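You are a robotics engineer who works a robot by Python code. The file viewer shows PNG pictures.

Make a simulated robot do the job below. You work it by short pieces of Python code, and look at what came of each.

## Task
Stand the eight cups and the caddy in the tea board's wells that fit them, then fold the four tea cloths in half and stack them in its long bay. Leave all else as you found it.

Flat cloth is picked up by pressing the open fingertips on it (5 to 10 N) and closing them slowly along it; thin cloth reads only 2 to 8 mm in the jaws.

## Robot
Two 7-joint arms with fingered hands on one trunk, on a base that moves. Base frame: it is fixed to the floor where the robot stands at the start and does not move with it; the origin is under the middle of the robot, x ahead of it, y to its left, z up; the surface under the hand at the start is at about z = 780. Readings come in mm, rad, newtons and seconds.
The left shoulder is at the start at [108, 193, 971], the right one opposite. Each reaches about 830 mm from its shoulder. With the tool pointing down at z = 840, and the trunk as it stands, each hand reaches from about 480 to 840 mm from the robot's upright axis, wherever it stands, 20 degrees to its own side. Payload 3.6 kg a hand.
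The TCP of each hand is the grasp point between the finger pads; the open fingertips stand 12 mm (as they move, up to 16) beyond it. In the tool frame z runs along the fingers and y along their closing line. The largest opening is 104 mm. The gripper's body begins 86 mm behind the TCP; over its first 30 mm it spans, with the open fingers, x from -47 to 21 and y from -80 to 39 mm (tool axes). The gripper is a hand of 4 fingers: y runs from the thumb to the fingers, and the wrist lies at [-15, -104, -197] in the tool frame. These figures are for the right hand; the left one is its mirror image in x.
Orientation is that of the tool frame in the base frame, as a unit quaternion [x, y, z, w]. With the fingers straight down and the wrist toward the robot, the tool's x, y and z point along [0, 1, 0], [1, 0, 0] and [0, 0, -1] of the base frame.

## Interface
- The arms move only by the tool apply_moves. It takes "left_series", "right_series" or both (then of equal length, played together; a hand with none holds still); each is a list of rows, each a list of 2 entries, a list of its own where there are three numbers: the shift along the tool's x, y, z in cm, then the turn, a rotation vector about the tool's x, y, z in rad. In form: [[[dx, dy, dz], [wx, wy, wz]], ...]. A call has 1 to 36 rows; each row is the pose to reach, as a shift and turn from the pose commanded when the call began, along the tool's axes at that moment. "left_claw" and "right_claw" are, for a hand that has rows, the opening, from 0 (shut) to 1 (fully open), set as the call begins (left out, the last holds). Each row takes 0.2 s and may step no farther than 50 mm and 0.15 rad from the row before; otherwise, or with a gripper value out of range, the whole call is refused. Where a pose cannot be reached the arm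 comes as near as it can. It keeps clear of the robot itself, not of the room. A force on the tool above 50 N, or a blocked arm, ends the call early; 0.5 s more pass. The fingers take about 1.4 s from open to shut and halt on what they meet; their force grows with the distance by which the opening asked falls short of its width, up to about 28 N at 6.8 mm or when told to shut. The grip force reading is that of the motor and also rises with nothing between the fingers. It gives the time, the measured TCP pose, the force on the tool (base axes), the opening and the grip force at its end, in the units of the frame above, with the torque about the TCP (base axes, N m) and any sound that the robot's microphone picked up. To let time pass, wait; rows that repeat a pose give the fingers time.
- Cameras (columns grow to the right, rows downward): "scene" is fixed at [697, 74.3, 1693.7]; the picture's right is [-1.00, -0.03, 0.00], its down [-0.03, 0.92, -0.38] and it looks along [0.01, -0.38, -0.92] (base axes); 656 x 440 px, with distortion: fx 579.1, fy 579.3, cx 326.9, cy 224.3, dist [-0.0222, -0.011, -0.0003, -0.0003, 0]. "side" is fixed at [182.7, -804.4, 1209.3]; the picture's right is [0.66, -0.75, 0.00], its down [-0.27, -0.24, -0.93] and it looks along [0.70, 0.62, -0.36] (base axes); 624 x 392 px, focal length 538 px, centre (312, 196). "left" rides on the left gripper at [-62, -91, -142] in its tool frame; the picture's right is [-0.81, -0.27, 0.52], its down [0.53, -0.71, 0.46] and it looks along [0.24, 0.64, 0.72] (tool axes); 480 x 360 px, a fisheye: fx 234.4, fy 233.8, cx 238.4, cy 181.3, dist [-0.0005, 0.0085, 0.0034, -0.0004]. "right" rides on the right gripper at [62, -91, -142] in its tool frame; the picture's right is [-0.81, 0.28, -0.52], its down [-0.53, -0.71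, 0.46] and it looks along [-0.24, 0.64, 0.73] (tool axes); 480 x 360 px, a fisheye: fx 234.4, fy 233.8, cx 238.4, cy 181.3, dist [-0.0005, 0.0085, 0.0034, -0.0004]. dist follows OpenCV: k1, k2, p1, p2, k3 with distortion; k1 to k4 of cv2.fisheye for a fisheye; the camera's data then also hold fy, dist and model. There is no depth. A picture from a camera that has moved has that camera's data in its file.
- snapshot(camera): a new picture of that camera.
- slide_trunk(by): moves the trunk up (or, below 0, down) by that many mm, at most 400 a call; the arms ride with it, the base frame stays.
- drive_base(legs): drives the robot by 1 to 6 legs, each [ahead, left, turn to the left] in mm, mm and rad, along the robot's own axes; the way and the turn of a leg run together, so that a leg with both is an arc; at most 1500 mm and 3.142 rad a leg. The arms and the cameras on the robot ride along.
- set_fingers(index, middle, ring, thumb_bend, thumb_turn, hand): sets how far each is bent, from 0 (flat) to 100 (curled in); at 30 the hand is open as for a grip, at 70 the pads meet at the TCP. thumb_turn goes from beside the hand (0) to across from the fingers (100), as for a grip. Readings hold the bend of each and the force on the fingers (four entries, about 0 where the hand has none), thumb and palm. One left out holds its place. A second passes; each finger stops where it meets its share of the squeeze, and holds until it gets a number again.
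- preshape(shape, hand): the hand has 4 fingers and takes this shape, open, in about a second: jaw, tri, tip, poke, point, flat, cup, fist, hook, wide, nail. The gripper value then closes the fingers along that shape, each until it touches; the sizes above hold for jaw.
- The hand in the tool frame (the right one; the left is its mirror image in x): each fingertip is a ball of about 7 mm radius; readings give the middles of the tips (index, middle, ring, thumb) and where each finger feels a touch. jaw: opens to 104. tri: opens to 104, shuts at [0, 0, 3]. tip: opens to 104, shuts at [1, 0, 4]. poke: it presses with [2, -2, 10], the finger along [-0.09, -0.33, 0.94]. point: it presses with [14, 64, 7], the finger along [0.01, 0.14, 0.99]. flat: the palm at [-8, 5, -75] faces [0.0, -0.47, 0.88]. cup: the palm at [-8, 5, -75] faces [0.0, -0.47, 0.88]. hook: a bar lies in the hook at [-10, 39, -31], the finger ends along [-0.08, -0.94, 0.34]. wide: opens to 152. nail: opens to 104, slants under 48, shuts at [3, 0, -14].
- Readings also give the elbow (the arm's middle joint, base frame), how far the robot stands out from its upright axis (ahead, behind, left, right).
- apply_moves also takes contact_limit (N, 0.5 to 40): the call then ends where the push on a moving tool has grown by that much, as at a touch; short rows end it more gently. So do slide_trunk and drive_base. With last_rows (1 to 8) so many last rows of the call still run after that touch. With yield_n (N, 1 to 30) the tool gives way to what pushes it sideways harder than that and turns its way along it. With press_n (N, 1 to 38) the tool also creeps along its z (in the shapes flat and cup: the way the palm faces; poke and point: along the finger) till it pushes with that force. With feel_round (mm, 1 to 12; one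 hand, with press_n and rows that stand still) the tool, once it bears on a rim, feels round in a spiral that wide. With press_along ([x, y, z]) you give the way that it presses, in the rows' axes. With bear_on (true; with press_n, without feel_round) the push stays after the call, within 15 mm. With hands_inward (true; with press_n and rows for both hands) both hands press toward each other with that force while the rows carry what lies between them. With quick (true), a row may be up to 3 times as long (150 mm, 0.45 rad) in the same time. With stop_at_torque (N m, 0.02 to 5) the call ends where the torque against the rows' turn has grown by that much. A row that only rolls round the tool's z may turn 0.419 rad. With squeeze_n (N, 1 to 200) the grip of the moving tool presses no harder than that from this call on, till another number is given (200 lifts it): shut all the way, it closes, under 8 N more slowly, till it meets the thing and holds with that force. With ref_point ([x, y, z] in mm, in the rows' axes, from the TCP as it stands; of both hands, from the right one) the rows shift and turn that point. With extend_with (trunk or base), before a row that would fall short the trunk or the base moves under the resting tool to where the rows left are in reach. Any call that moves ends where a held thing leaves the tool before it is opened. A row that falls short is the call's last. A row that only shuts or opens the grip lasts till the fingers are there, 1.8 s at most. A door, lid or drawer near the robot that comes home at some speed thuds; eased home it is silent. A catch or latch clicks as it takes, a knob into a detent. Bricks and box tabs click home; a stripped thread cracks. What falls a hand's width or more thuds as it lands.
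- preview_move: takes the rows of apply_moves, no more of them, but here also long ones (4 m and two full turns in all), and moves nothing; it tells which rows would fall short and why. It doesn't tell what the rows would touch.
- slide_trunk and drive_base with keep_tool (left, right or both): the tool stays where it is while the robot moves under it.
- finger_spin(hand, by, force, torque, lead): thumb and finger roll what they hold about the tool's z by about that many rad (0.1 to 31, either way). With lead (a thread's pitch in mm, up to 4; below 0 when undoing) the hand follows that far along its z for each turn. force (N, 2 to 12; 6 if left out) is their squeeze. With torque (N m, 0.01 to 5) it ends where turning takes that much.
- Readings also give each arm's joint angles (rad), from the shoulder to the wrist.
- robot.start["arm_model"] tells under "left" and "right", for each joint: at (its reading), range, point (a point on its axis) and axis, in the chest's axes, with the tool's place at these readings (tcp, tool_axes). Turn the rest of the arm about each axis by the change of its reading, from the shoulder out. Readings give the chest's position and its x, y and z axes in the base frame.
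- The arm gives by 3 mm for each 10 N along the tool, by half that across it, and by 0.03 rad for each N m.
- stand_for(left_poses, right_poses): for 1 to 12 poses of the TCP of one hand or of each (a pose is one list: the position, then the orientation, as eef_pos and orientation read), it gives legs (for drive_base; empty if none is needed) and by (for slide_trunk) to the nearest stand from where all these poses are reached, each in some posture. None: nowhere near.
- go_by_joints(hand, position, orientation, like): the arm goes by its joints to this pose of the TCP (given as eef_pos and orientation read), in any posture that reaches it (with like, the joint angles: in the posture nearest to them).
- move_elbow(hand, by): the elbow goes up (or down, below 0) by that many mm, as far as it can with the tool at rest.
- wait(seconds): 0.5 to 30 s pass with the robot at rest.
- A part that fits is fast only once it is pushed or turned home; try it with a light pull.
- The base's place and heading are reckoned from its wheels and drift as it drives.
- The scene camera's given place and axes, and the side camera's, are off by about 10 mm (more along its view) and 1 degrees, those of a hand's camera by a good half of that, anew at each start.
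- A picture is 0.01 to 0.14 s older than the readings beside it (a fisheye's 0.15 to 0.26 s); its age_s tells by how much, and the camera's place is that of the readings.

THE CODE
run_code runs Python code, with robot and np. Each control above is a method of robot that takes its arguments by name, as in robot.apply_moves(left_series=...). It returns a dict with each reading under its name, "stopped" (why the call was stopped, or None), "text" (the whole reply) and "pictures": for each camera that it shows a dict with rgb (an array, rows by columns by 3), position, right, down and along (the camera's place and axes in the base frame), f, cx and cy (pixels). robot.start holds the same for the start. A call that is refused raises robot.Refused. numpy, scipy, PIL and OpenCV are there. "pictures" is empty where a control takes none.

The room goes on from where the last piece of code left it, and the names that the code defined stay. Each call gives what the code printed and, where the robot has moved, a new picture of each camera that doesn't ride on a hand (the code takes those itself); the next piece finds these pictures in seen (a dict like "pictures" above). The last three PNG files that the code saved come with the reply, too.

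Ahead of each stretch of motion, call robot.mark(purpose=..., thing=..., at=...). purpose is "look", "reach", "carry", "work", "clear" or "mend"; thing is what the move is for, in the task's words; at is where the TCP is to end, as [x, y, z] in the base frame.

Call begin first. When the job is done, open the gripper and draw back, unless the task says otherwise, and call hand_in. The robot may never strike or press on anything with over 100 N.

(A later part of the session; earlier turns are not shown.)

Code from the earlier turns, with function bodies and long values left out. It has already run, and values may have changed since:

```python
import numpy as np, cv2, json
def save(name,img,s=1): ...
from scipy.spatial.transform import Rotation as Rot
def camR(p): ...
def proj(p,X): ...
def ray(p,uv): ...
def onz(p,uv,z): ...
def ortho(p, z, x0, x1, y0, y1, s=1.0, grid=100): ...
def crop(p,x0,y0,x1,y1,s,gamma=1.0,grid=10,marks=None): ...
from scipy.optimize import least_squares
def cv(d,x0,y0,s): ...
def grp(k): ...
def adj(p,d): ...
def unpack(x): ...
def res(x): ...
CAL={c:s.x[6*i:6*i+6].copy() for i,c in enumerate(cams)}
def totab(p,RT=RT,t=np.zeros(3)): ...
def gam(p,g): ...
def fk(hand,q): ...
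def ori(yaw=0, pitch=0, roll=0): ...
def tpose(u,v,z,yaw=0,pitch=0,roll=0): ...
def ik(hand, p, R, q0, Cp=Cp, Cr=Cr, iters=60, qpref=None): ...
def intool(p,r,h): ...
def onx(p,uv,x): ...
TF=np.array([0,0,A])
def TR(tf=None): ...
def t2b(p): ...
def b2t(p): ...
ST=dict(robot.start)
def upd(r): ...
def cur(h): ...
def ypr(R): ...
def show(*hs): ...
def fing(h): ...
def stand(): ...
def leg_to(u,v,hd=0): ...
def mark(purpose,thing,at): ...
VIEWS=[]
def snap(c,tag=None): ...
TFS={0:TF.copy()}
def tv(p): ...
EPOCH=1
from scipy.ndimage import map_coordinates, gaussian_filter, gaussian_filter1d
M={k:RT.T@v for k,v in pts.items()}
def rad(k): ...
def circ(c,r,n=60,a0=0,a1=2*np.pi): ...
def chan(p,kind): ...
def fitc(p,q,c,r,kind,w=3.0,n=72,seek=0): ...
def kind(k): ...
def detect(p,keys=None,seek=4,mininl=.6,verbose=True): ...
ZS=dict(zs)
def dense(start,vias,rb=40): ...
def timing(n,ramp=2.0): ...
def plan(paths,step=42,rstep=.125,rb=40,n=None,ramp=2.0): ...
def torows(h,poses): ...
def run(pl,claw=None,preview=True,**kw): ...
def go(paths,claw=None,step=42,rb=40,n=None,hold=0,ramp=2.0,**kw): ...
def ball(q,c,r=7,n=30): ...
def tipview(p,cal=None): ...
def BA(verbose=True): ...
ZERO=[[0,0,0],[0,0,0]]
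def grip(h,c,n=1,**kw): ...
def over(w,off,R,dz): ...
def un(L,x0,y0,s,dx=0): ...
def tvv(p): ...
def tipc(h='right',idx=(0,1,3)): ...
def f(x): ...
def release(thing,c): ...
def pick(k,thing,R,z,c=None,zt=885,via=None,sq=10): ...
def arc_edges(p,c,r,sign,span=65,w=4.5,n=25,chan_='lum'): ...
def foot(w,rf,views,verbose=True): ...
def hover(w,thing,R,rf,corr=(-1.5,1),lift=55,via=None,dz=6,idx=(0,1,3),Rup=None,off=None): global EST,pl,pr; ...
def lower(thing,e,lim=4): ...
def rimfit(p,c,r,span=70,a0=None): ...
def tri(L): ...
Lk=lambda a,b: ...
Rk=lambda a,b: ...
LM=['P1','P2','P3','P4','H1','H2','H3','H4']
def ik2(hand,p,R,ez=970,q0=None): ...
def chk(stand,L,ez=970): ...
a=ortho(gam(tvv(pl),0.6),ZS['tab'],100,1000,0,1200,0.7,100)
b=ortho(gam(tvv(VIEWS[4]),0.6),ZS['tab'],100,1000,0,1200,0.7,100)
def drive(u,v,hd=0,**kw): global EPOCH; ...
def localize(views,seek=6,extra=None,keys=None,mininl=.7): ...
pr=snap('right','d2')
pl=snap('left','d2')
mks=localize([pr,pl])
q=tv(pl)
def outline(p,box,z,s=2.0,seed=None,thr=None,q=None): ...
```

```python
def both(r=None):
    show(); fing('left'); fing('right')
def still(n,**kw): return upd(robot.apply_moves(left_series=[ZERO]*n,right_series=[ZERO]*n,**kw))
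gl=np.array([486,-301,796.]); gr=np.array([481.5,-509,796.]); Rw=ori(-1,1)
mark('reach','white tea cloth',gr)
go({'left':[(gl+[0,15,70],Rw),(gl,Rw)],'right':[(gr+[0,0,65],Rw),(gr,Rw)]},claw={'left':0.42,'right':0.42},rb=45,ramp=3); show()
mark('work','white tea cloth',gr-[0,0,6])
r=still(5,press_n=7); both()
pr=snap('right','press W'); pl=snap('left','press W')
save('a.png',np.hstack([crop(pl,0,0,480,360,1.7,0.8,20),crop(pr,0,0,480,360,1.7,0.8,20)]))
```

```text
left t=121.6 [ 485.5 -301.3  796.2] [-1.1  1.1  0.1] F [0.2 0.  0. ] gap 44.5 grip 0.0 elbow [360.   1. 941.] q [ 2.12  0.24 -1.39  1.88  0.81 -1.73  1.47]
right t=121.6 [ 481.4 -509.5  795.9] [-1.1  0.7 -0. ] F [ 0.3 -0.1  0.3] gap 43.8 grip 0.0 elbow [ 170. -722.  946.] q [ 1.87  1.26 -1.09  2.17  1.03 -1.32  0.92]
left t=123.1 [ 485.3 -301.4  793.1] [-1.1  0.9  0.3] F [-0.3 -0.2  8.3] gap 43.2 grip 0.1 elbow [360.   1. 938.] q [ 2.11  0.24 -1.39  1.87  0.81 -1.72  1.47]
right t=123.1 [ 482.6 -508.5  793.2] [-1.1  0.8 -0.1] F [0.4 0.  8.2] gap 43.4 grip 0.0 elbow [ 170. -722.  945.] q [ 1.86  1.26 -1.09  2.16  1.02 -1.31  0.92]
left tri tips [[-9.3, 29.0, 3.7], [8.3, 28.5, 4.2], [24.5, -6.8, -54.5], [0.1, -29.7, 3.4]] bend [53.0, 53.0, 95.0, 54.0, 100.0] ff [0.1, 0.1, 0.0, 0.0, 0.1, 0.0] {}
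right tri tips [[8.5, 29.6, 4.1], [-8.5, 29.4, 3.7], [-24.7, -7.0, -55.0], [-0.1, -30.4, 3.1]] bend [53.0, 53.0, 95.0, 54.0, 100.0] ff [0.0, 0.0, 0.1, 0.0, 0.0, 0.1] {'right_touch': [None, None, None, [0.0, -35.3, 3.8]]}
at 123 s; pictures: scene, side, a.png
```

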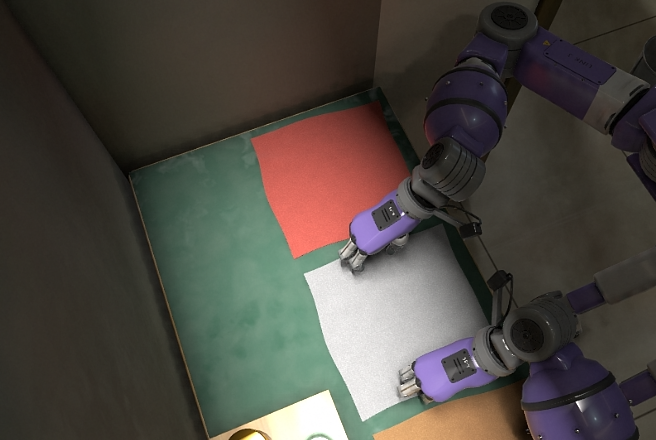

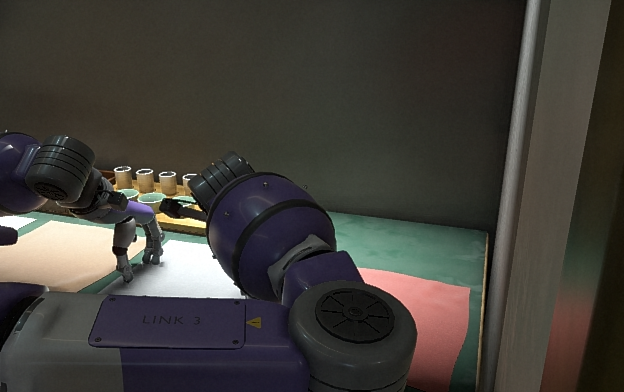

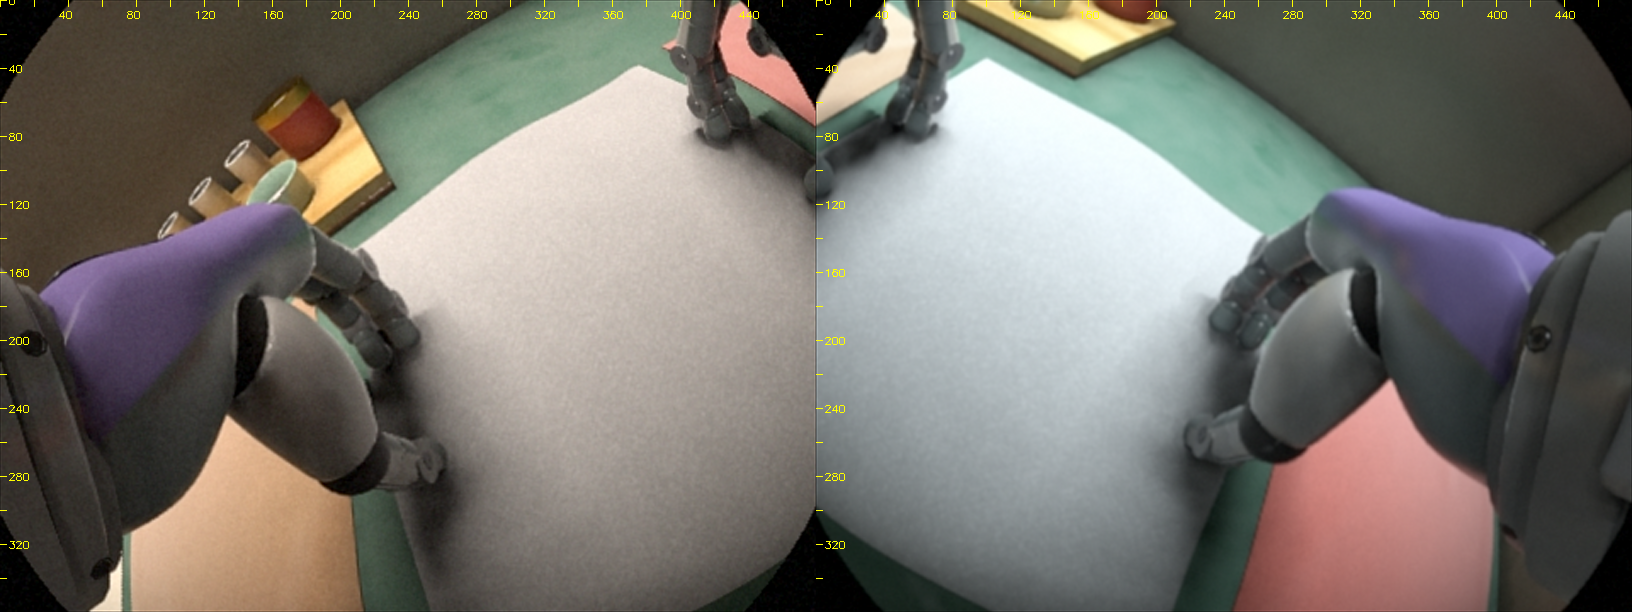

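```python
def load():
    Rt,_=TR()
    for h in('left','right'):
        F=Rt.T@np.array(ST[h+'_force']); T=Rt.T@np.array(ST[h+'_ft_torque'])
        print(h,'F',F.round(1),'T',T.round(3),'centre of push u,v (mm)',(1000*np.array([-T[1],T[0]])/max(F[2],.5)).round(0),ST.get(h+'_mean force'))
load(); print(r['text'])
save('a.png',np.hstack([crop(pl,180,150,300,310,5.5,0.7,10),crop(pr,190,150,310,310,5.5,0.7,10)]))
save('b.png',crop(seen['side'],90,200,200,300,8,0.7,10))
```

```text
left F [-0.3 -0.2  8.3] T [-0.004  0.242  0.   ] centre of push u,v (mm) [-29.  -0.] [-0.03, -0.01, 5.56]
right F [0.4 0.  8.2] T [-0.002  0.295 -0.01 ] centre of push u,v (mm) [-36.  -0.] [0.23, 0.05, 5.06]
time_s: 123.1
left_eef_pos: [566.1, -80.0, 793.1]
left_orientation: [0.556, 0.831, 0.005, 0.006]
left_force: [-0.2, -0.3, 8.3]
left_mean force: [-0.03, -0.01, 5.56]
left_ft_torque: [-0.1, 0.22, 0.0]
left_finger_gap: 43.2
left_grasp_force: 0.1
left_shape: tri
left_bend: [53.0, 53.0, 95.0, 54.0, 100.0]
left_finger forces: [0.1, 0.1, 0.0, 0.0, 0.1, 0.0]
left_fingertips: [[-9.3, 29.0, 3.7], [8.3, 28.5, 4.2], [24.5, -6.8, -54.5], [0.1, -29.7, 3.4]]
left_joint angles: [2.107, 0.244, -1.388, 1.874, 0.808, -1.721, 1.473]
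left_elbow: [330.0, 147.0, 938.0]
right_eef_pos: [646.3, -270.9, 793.2]
right_orientation: [0.556, 0.831, 0.006, 0.003]
right_force: [0.4, 0.2, 8.2]
right_mean force: [0.23, 0.05, 5.06]
right_ft_torque: [-0.12, 0.27, -0.01]
right_finger_gap: 43.4
right_grasp_force: 0.0
right_shape: tri
right_bend: [53.0, 53.0, 95.0, 54.0, 100.0]
right_finger forces: [0.0, 0.0, 0.1, 0.0, 0.0, 0.1]
right_fingertips: [[8.5, 29.6, 4.1], [-8.5, 29.4, 3.7], [-24.7, -7.0, -55.0], [-0.1, -30.4, 3.1]]
right_joint angles: [1.862, 1.258, -1.087, 2.161, 1.018, -1.309, 0.922]
right_elbow: [445.0, -591.0, 945.0]
left joints allow a turn about the tool's z of: [2.967, -1.92]
right joints allow a turn about the tool's z of: [2.094, -3.665]
trunk travel left (down, up): [-207.0, 330.0]
robot x, y, heading: [49.9, -239.4, 0.412]
stands out: [600.0, 300.0, 300.0, 550.0]
chest position: [130.3, -202.7, 990.8]
chest axes: [[0.7116, 0.3116, -0.6297], [-0.4013, 0.916, -0.0003], [0.5767, 0.2529, 0.7768]]
at 123 s; pictures: a.png, b.png
```

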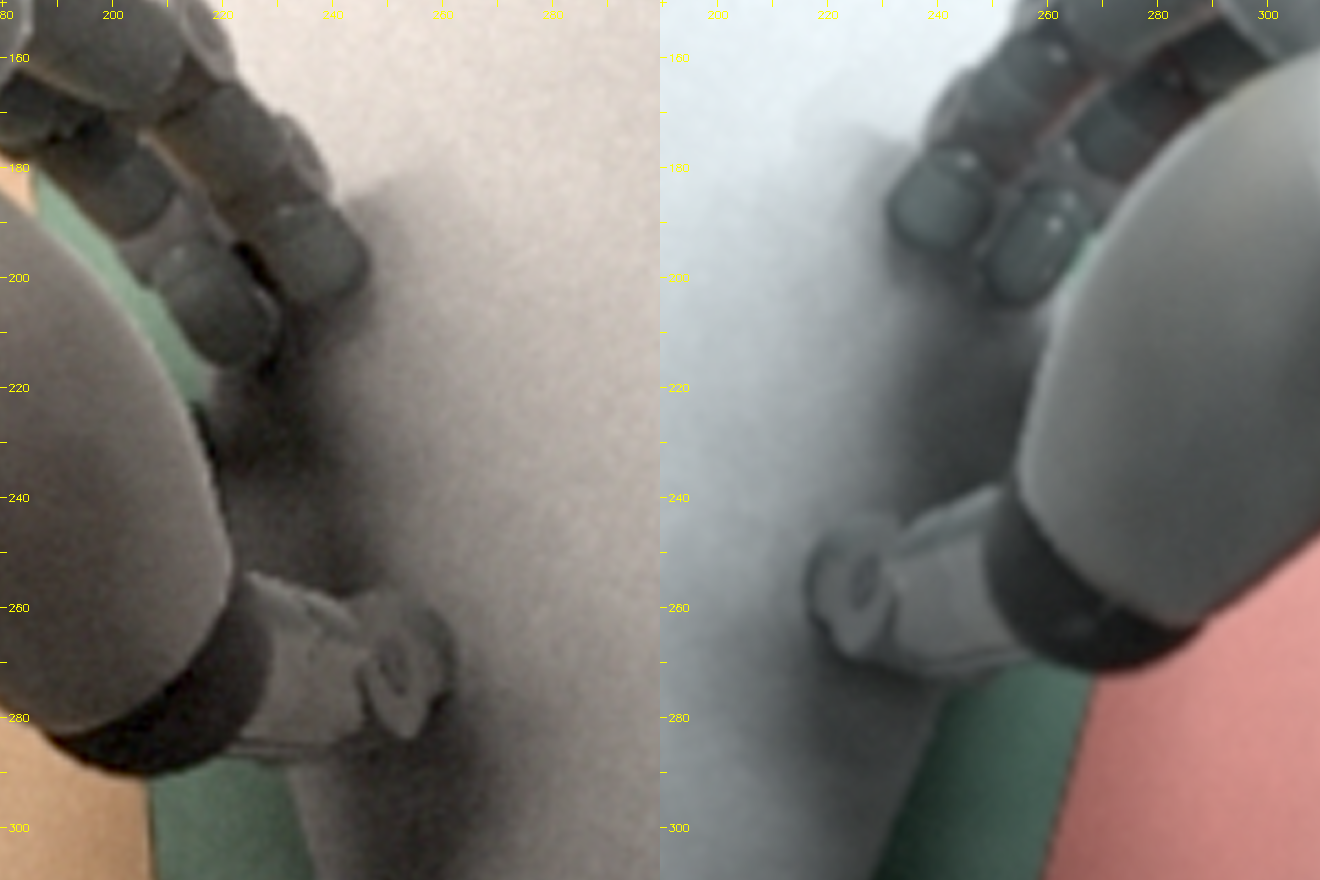

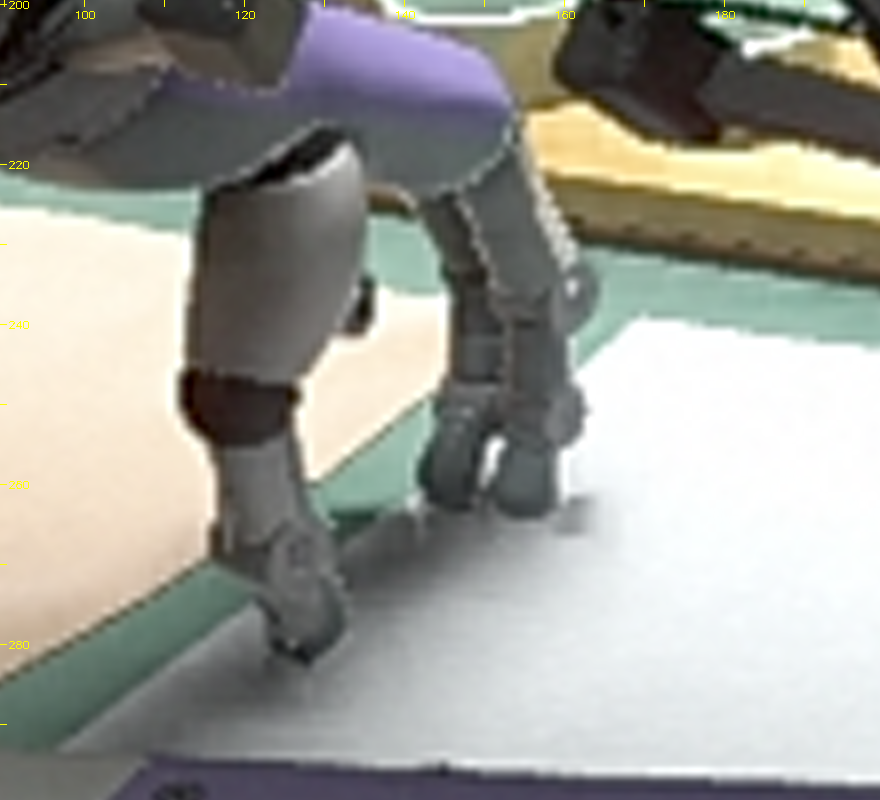

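```python
def tip_by(dl,dr,n=4,**kw):
    pl_={}
    for h,d in(('left',dl),('right',dr)):
        p0,Rc=cur(h); pl_[h]=[(p0,Rc@Rot.from_rotvec([np.radians(d)*min(1,(i+1)/2),0,0]).as_matrix()) for i in range(n)]
    return run(pl_,preview=False,**kw)
p0,Rc=cur('left'); print(ypr(Rc@Rot.from_rotvec([.05,0,0]).as_matrix()))
s_=1 if ypr(Rc@Rot.from_rotvec([.05,0,0]).as_matrix())[1]<ypr(Rc)[1] else -1
r=tip_by(s_*2.8,s_*2.8,press_n=7); both(); load()
```

```text
[-1.11051098 -2.00613532  0.25285099]
left t=124.4 [ 486.4 -301.5  793.1] [-1.  -1.2  0.3] F [0.6 0.4 5.9] gap 43.4 grip 0.0 elbow [360.  -0. 939.] q [ 2.11  0.24 -1.37  1.84  0.84 -1.72  1.45]
right t=124.4 [ 483.3 -509.1  792.9] [-1.1 -1.2  0. ] F [ 0.2 -1.4  7.2] gap 43.8 grip 0.1 elbow [ 177. -719.  944.] q [ 1.87  1.24 -1.08  2.13  1.05 -1.34  0.9 ]
left tri tips [[-9.3, 29.0, 3.7], [8.6, 27.3, 4.0], [24.5, -6.8, -54.5], [0.5, -29.6, 3.7]] bend [53.0, 54.0, 95.0, 54.0, 100.0] ff [0.0, 0.0, 0.0, 0.0, 0.0, 0.1] {}
right tri tips [[8.6, 27.3, 3.6], [-8.7, 27.8, 2.8], [-24.7, -7.0, -55.0], [-0.1, -30.4, 3.1]] bend [54.0, 54.0, 95.0, 53.0, 100.0] ff [0.0, 0.0, 0.0, 0.0, 0.0, 0.0] {'right_touch': [None, None, None, [0.0, -35.3, 3.8]]}
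left F [0.6 0.4 5.9] T [-0.026 -0.185  0.   ] centre of push u,v (mm) [31. -4.] [0.31, 0.69, 7.07]
right F [ 0.2 -1.4  7.2] T [-0.031 -0.172 -0.02 ] centre of push u,v (mm) [24. -4.] [0.58, -0.78, 6.93]
at 124 s; pictures: scene, side
```

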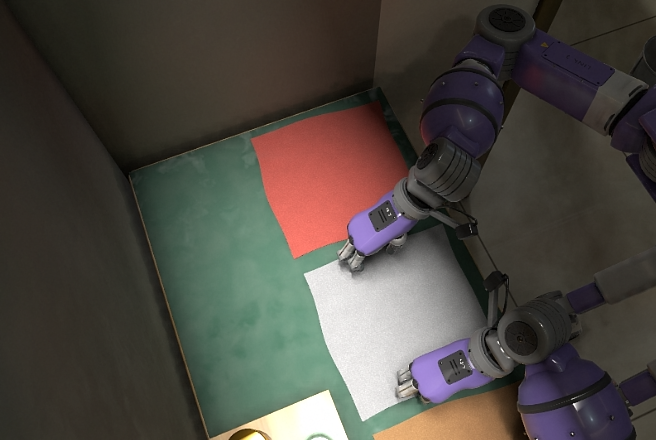

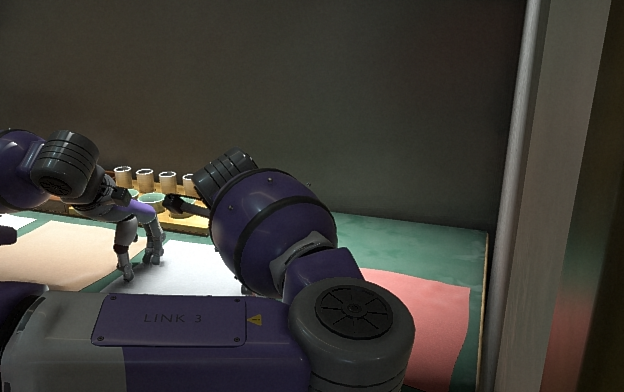

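```python
r=tip_by(-s_*1.3,-s_*1.1,n=3,press_n=7); show(); load()
```

```text
left t=125.5 [ 486.1 -301.   792.7] [-0.9 -0.2  0.5] F [ 0.  -0.2  6.4] gap 43.2 grip 0.1 elbow [360.   1. 938.] q [ 2.1   0.24 -1.38  1.86  0.83 -1.72  1.46]
right t=125.5 [ 482.5 -509.2  793.3] [-1.1 -0.1  0.2] F [0.2 0.7 6.9] gap 42.7 grip 0.1 elbow [ 173. -721.  944.] q [ 1.87  1.25 -1.08  2.15  1.03 -1.33  0.91]
left F [ 0.  -0.2  6.4] T [ 0.013 -0.169 -0.01 ] centre of push u,v (mm) [26.  2.] [0.31, 0.69, 7.07]
right F [0.2 0.7 6.9] T [-0.065 -0.124  0.01 ] centre of push u,v (mm) [18. -9.] [0.58, -0.78, 6.93]
at 126 s; pictures: scene, side
```

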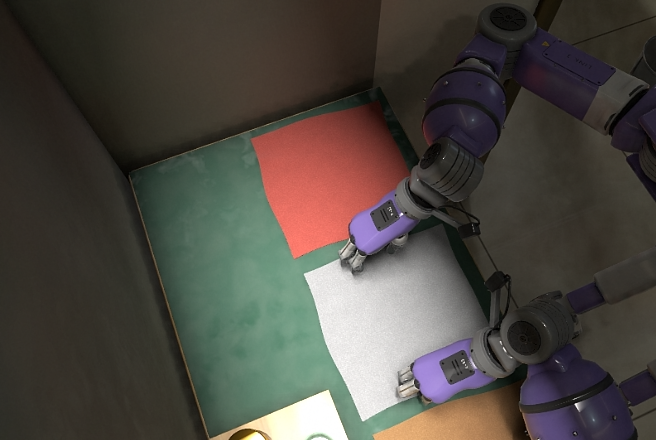

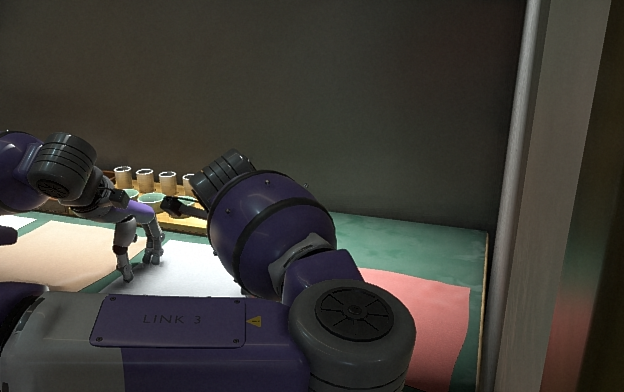

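```python
r=tip_by(-s_*0.5,-s_*0.3,n=8,press_n=7,claw={'left':0,'right':0},squeeze_n=7); both(); load()
pr=snap('right','pinch W'); pl=snap('left','pinch W')
save('a.png',np.hstack([crop(pl,0,0,480,360,1.7,0.8,20),crop(pr,0,0,480,360,1.7,0.8,20)]))
ps=snap('scene'); save('b.png',ortho(gam(tv(ps),0.7),ZS['tab'],300,700,-620,-200,2,50))
```

```text
left t=127.6 [ 487.5 -301.   792.1] [-0.7  0.5  0.2] F [3.7 0.1 4.8] gap 17.4 grip 7.3 elbow [360.  -0. 937.] q [ 2.1   0.24 -1.38  1.86  0.81 -1.72  1.47]
right t=127.6 [ 484.2 -509.2  791.9] [-1.1  0.1 -0.1] F [3.2 0.4 6.2] gap 20.2 grip 7.2 elbow [ 173. -721.  944.] q [ 1.86  1.25 -1.08  2.15  1.03 -1.32  0.91]
left tri tips [[-8.1, 4.9, 3.8], [8.8, 19.0, 3.1], [24.9, -6.6, -58.5], [-0.6, -11.0, 0.5]] bend [70.0, 62.0, 97.0, 63.0, 100.0] ff [0.0, 0.0, 0.0, 0.0, 0.0, 0.0] {}
right tri tips [[8.1, 11.7, 2.5], [-7.8, 21.1, 3.2], [-24.4, -7.0, -63.7], [1.2, -8.5, 0.8]] bend [67.0, 59.0, 100.0, 65.0, 100.0] ff [0.0, 0.0, 0.0, 0.1, 0.0, 0.0] {'right_touch': [None, None, None, [0.0, -35.3, 3.8]]}
left F [3.7 0.1 4.8] T [-0.071 -0.089  0.01 ] centre of push u,v (mm) [ 19. -15.] [1.14, 0.74, 6.84]
right F [3.2 0.4 6.2] T [-0.018 -0.09  -0.01 ] centre of push u,v (mm) [15. -3.] [1.43, 0.58, 5.97]
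at 129 s; pictures: scene, side, a.png, b.png
```

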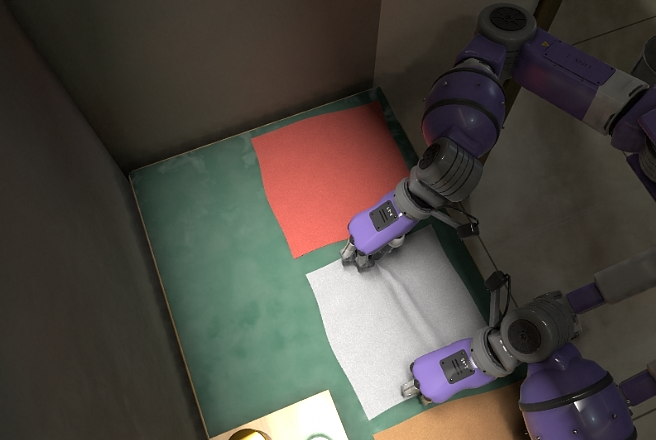

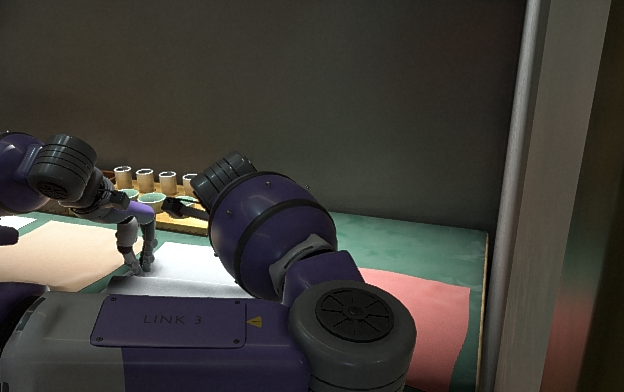

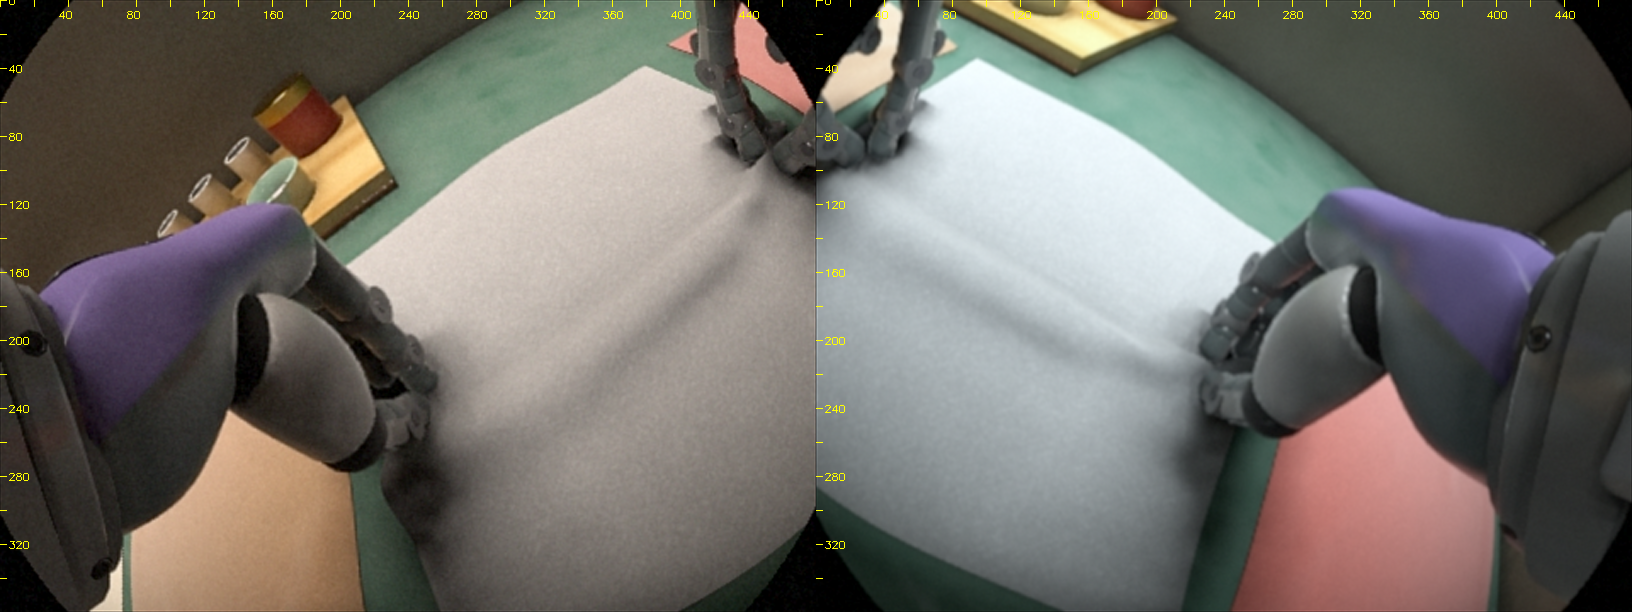

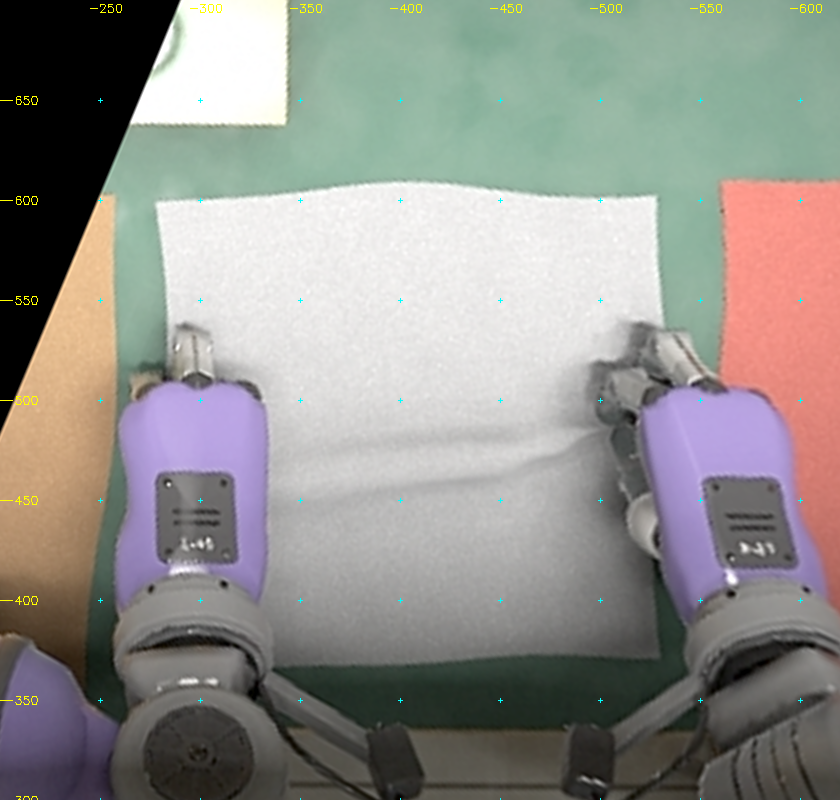

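```python
pr=snap('right','pinch W2'); pl=snap('left','pinch W2'); pd=snap('side')
save('a.png',np.hstack([crop(pl,180,160,320,330,5.2,0.7,10),crop(pr,160,150,300,320,5.2,0.7,10)]))
save('b.png',np.hstack([crop(pr,0,40,90,140,7,0.7,10),crop(pl,390,40,480,140,7,0.7,10)]))
save('c.png',crop(pd,90,225,240,300,8,1.3,10))
print(robot.preview_move(left_series=[ZERO],right_series=[ZERO])['text'])
```

```text
every row is in reach
left fingertips at the last pose, as now bent (base frame): [[573.0, -86.0, 786.0], [577.0, -65.0, 785.0], [551.0, -59.0, 845.0], [558.0, -83.0, 787.0]]
right fingertips at the last pose, as now bent (base frame): [[651.0, -261.0, 784.0], [667.0, -273.0, 784.0], [652.0, -296.0, 853.0], [641.0, -273.0, 788.0]]
at 129 s; pictures: scene, side, a.png, b.png, c.png
```

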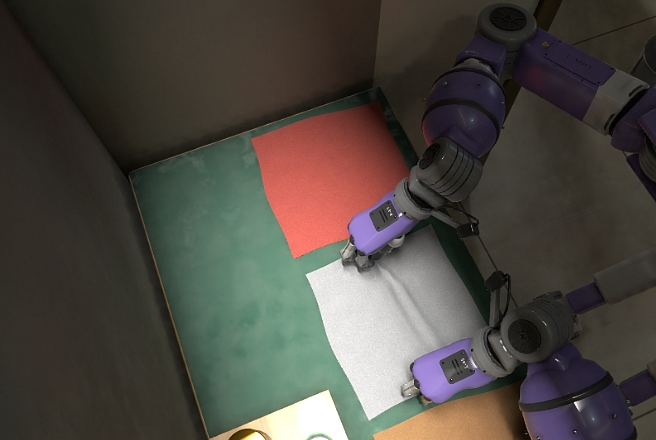

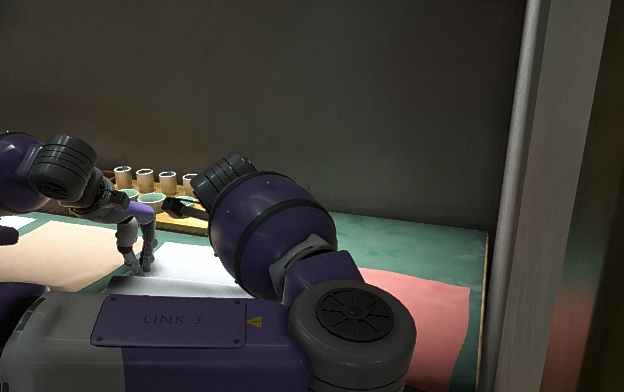

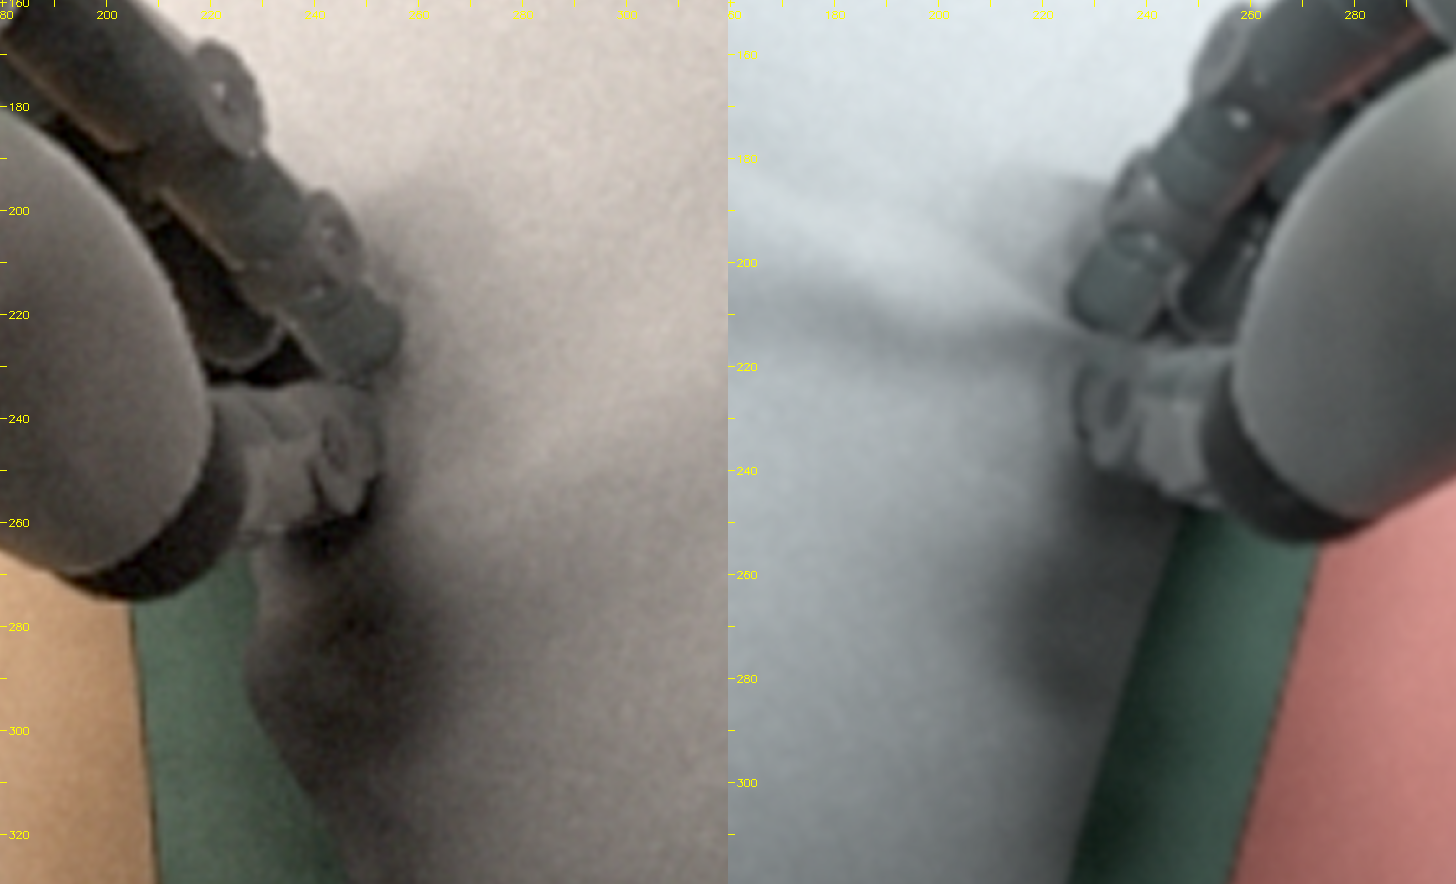

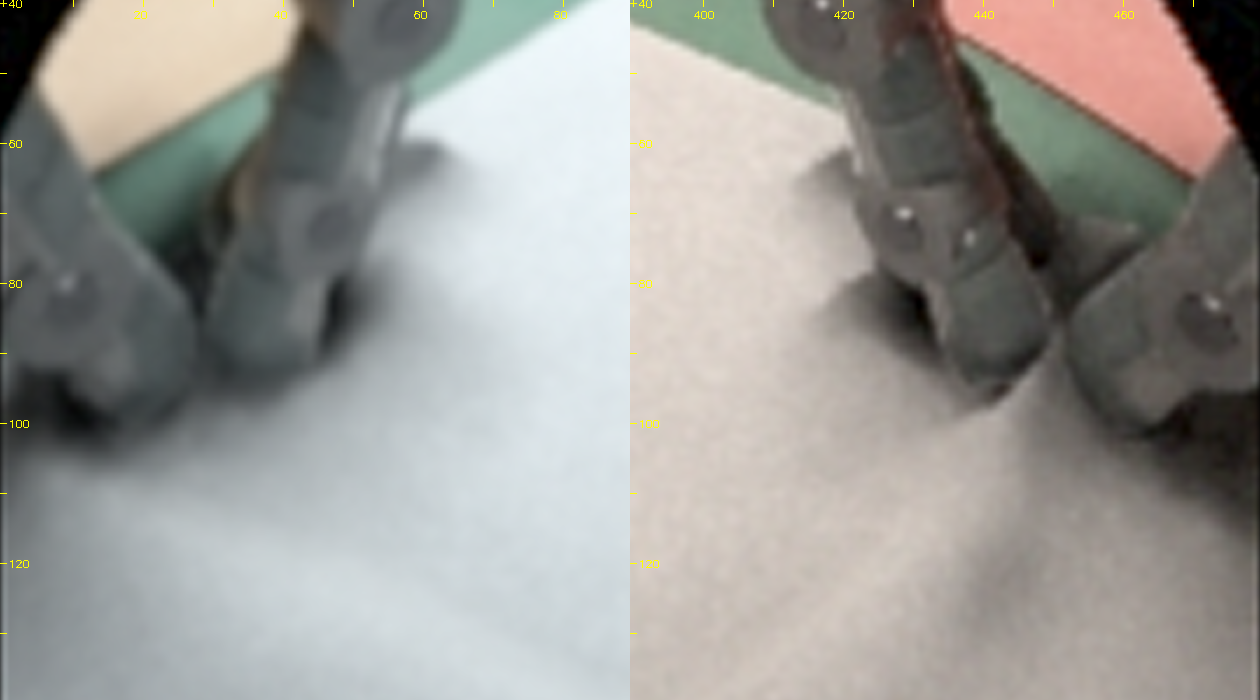

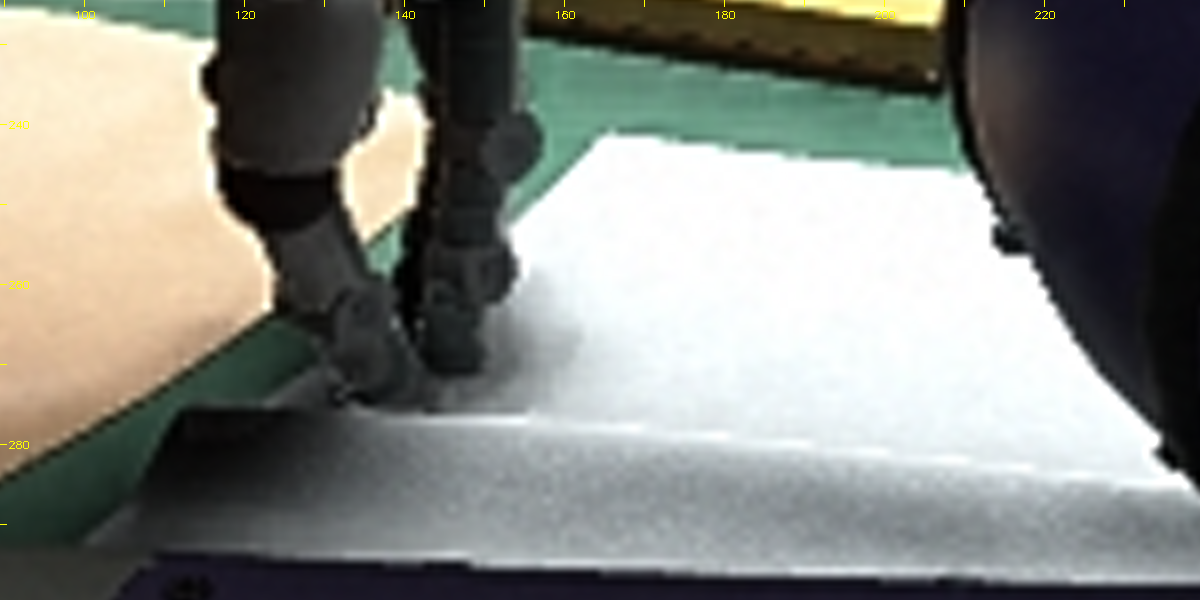

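```python
pL,_=cur('left'); pR,RR=cur('right'); gl=np.array([478,-301,795.]); Rw=ori(-1,0.5)
mark('mend','white tea cloth',gl)
Ls=[(pL+[0,0,6],Rw),(pL+[-2,0,17],Rw),(pL+[-5,0,23],Rw),(gl+[0,0,19],Rw),(gl+[0,0,11],Rw),(gl+[0,0,4],Rw),(gl,Rw)]
run({'left':Ls,'right':[(pR,RR)]*7},claw={'left':0.44,'right':0},squeeze_n=200); both()
r=upd(robot.apply_moves(left_series=[ZERO]*5,press_n=9)); both(); load()
pr=snap('right','p2'); pl=snap('left','p2'); ps=snap('scene')
save('a.png',np.hstack([crop(pl,0,0,480,360,1.7,0.8,20),crop(pr,0,0,480,360,1.7,0.8,20)]))
save('b.png',ortho(gam(tv(ps),0.7),ZS['tab'],300,700,-620,-200,2,50))
```

```text
left t=131.1 [ 477.1 -300.8  792.8] [-1.4 -0.1 -0.1] F [0.2 0.5 1.5] gap 46.7 grip 0.1 elbow [359.   0. 935.] q [ 2.09  0.24 -1.37  1.89  0.82 -1.75  1.47]
right t=131.1 [ 482.8 -509.   792.3] [-1.1 -0.1  0.1] F [-0.5  0.9  7.1] gap 2.2 grip 27.8 elbow [ 173. -721.  944.] q [ 1.86  1.25 -1.08  2.15  1.03 -1.32  0.91]
left tri tips [[-9.0, 29.3, 3.2], [8.3, 29.3, 3.8], [25.8, -7.0, -56.1], [0.8, -30.6, 2.8]] bend [53.0, 53.0, 95.0, 52.0, 100.0] ff [0.0, 0.0, 0.0, 0.0, 0.0, 0.1] {}
right tri tips [[8.5, -0.9, 1.6], [-9.4, 8.7, 0.6], [-24.3, -4.7, -66.5], [-1.8, 5.9, -2.8]] bend [72.0, 70.0, 100.0, 78.0, 100.0] ff [0.0, 0.1, 0.1, 0.1, 0.0, 0.1] {'right_touch': [None, None, None, [0.0, -35.3, 3.8]]}
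left t=132.6 [ 476.8 -301.3  793. ] [-1.3  0.  -0.2] F [-0.6  1.2 10.6] gap 44.2 grip 0.0 elbow [360.  -1. 934.] q [ 2.09  0.24 -1.37  1.89  0.82 -1.75  1.47]
right t=132.6 [ 482.4 -508.9  792.3] [-1.1 -0.1  0.1] F [0.  0.9 6.7] gap 2.2 grip 28.1 elbow [ 173. -721.  944.] q [ 1.86  1.25 -1.08  2.15  1.03 -1.32  0.91]
left tri tips [[-9.0, 29.3, 3.2], [8.3, 29.3, 3.8], [25.8, -7.0, -56.1], [0.1, -31.1, 4.1]] bend [53.0, 52.0, 95.0, 55.0, 100.0] ff [0.0, 0.0, 0.0, 0.0, 0.1, 0.1] {}
right tri tips [[8.5, -0.9, 1.6], [-9.4, 8.7, 0.6], [-24.3, -4.7, -66.5], [-1.8, 5.9, -2.8]] bend [72.0, 70.0, 100.0, 78.0, 100.0] ff [0.1, 0.0, 0.0, 0.0, 0.0, 0.1] {'right_touch': [None, None, None, [0.0, -35.3, 3.8]]}
left F [-0.6  1.2 10.6] T [0.073 0.143 0.06 ] centre of push u,v (mm) [-13.   7.] [-0.31, 1.48, 8.36]
right F [0.  0.9 6.7] T [-0.104  0.012 -0.03 ] centre of push u,v (mm) [ -2. -15.] [-0.38, 0.65, 6.75]
at 133 s; pictures: scene, side, a.png, b.png
```

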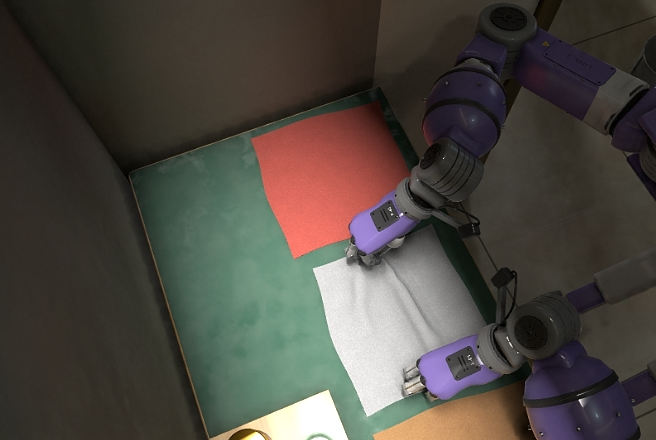

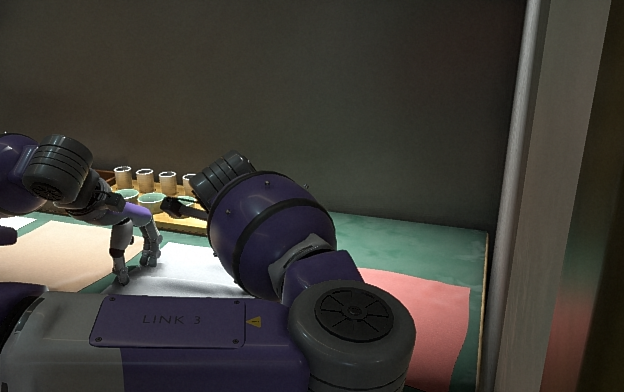

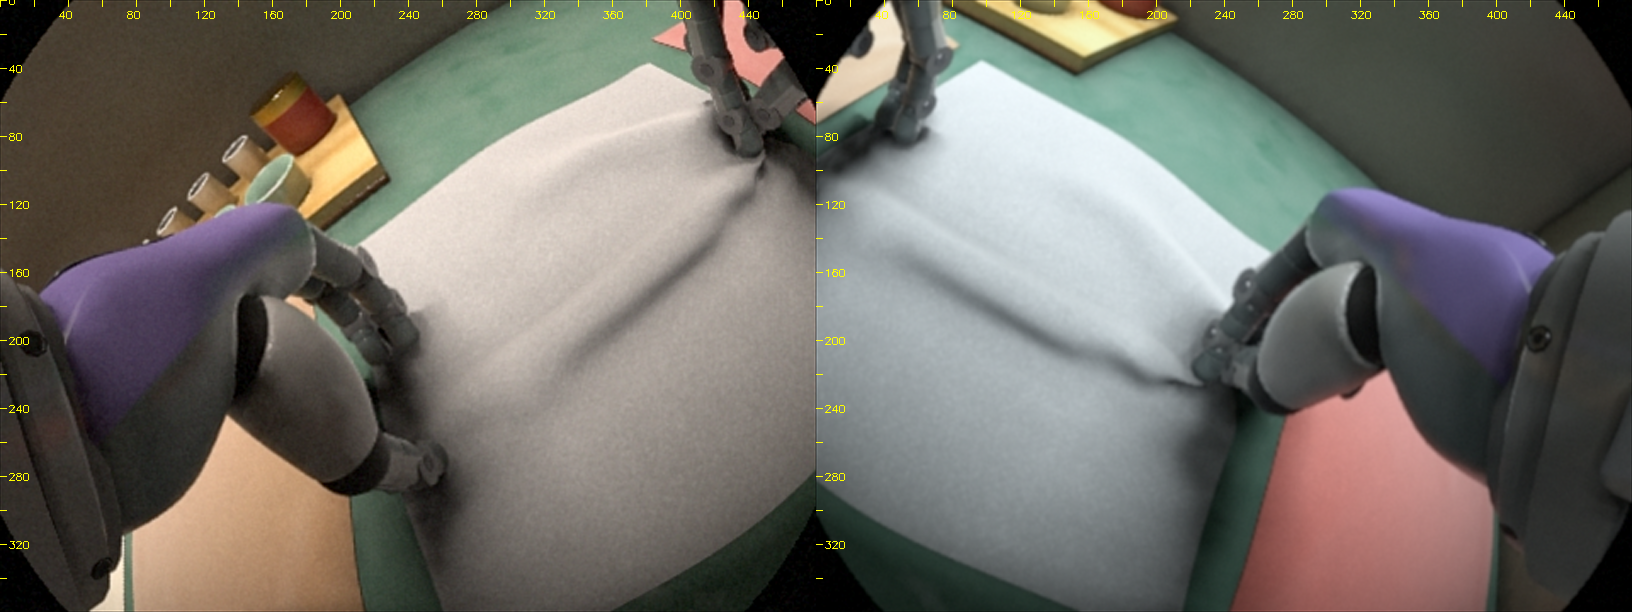

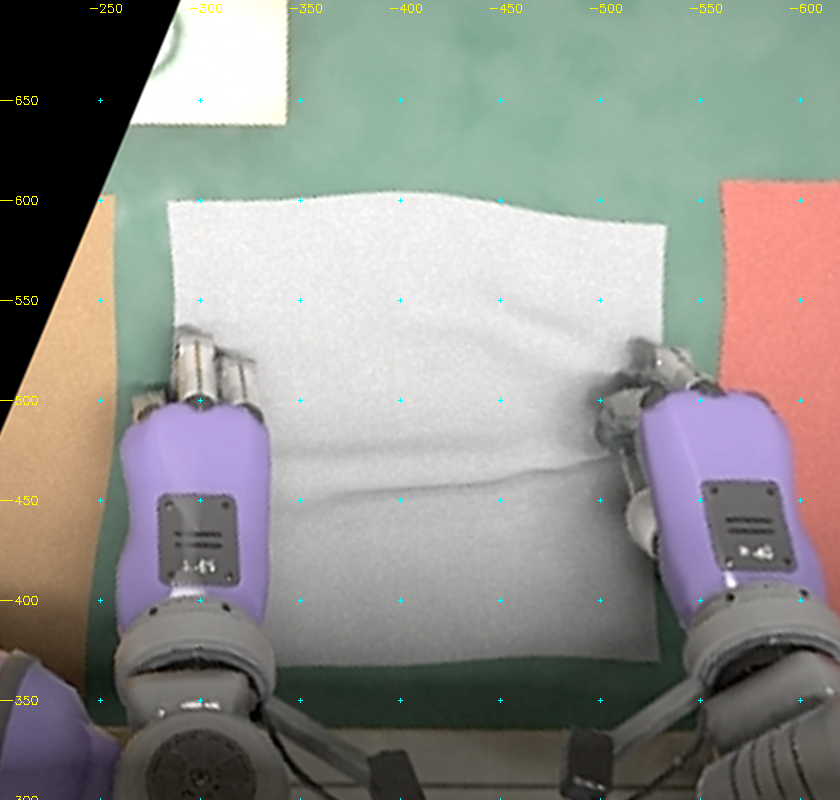

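```python
save('a.png',np.hstack([crop(pr,180,160,300,280,6.5,0.7,10),crop(pl,400,40,480,120,780/80,0.7,10)]))
```

```text
at 133 s; pictures: a.png
```

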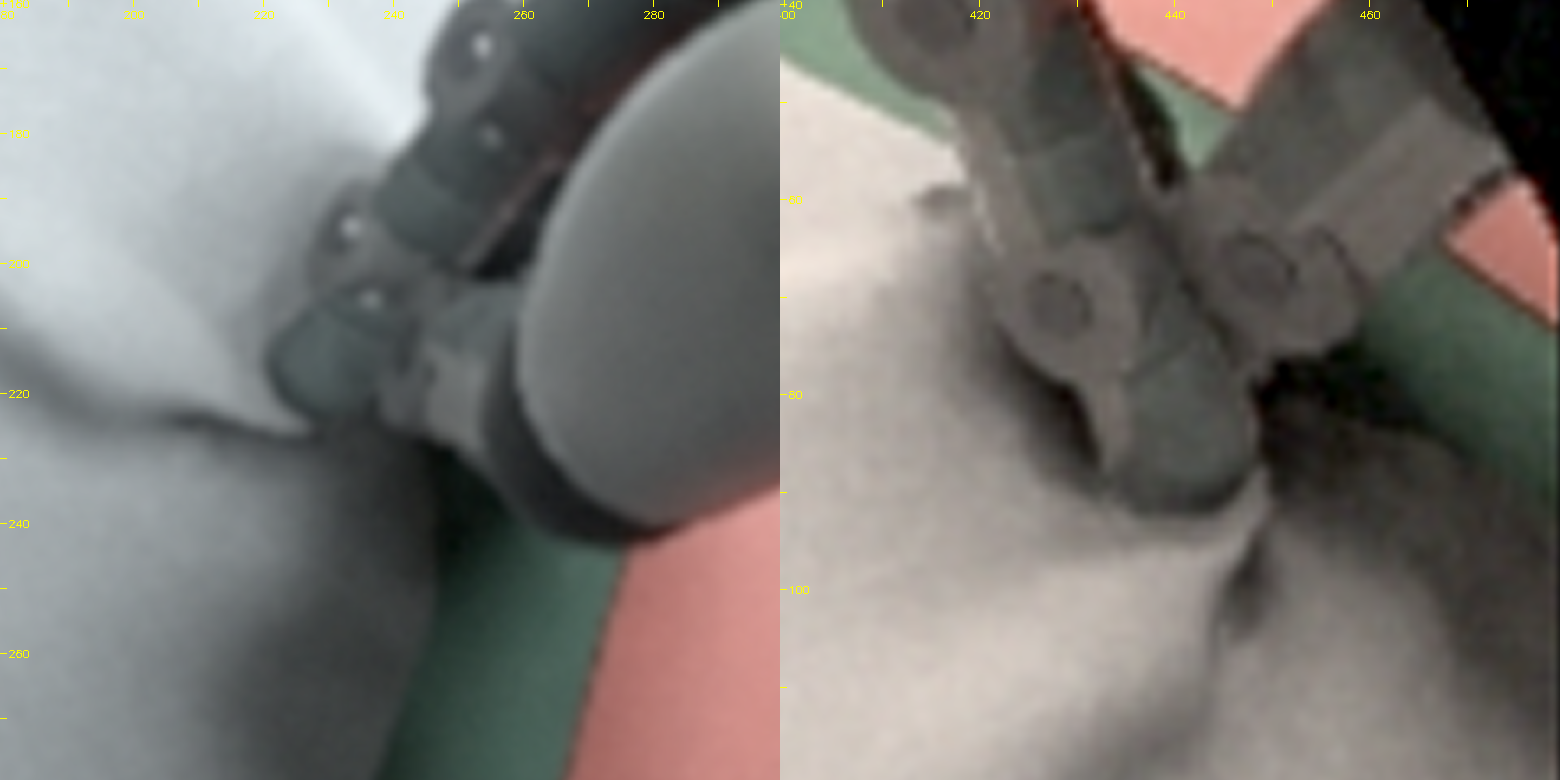

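```python
r=upd(robot.apply_moves(left_series=[ZERO]*7,left_claw=0,press_n=8,squeeze_n=14)); both(); load()
pr=snap('right','p3'); pl=snap('left','p3'); ps=snap('scene')
save('a.png',np.hstack([crop(pl,180,160,320,300,5.5,0.7,10),crop(pr,0,40,90,140,7.7,0.7,10)]))
save('b.png',ortho(gam(tv(ps),0.7),ZS['tab'],300,700,-620,-200,2,50))
```

```text
left t=134.5 [ 477.7 -301.9  791.4] [-1.4  0.3  0.1] F [ 2.  -0.5  6.7] gap 17.4 grip 14.1 elbow [359.   0. 933.] q [ 2.09  0.24 -1.37  1.89  0.81 -1.75  1.47]
right t=134.5 [ 482.7 -509.1  792.3] [-1.1 -0.1  0.1] F [-0.2  1.   6.9] gap 2.2 grip 28.0 elbow [ 173. -721.  944.] q [ 1.86  1.25 -1.08  2.15  1.03 -1.32  0.91]
left tri tips [[-8.0, 10.1, 2.7], [8.8, 14.4, 1.1], [25.0, -6.5, -62.1], [-1.0, -4.7, -0.6]] bend [69.0, 66.0, 99.0, 65.0, 100.0] ff [0.0, 0.0, 0.0, 0.0, 0.1, 0.0] {}
right tri tips [[8.5, -0.9, 1.6], [-9.4, 8.7, 0.6], [-24.3, -4.7, -66.5], [-1.8, 5.9, -2.8]] bend [72.0, 70.0, 100.0, 78.0, 100.0] ff [0.0, 0.0, 0.1, 0.0, 0.0, 0.1] {'right_touch': [None, None, None, [0.0, -35.3, 3.8]]}
left F [ 2.  -0.5  6.7] T [ 0.001 -0.098  0.05 ] centre of push u,v (mm) [15.  0.] [1.04, 0.79, 6.93]
right F [-0.2  1.   6.9] T [-0.094  0.008 -0.03 ] centre of push u,v (mm) [ -1. -14.] [-0.59, 0.73, 7.01]
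at 135 s; pictures: scene, side, a.png, b.png
```

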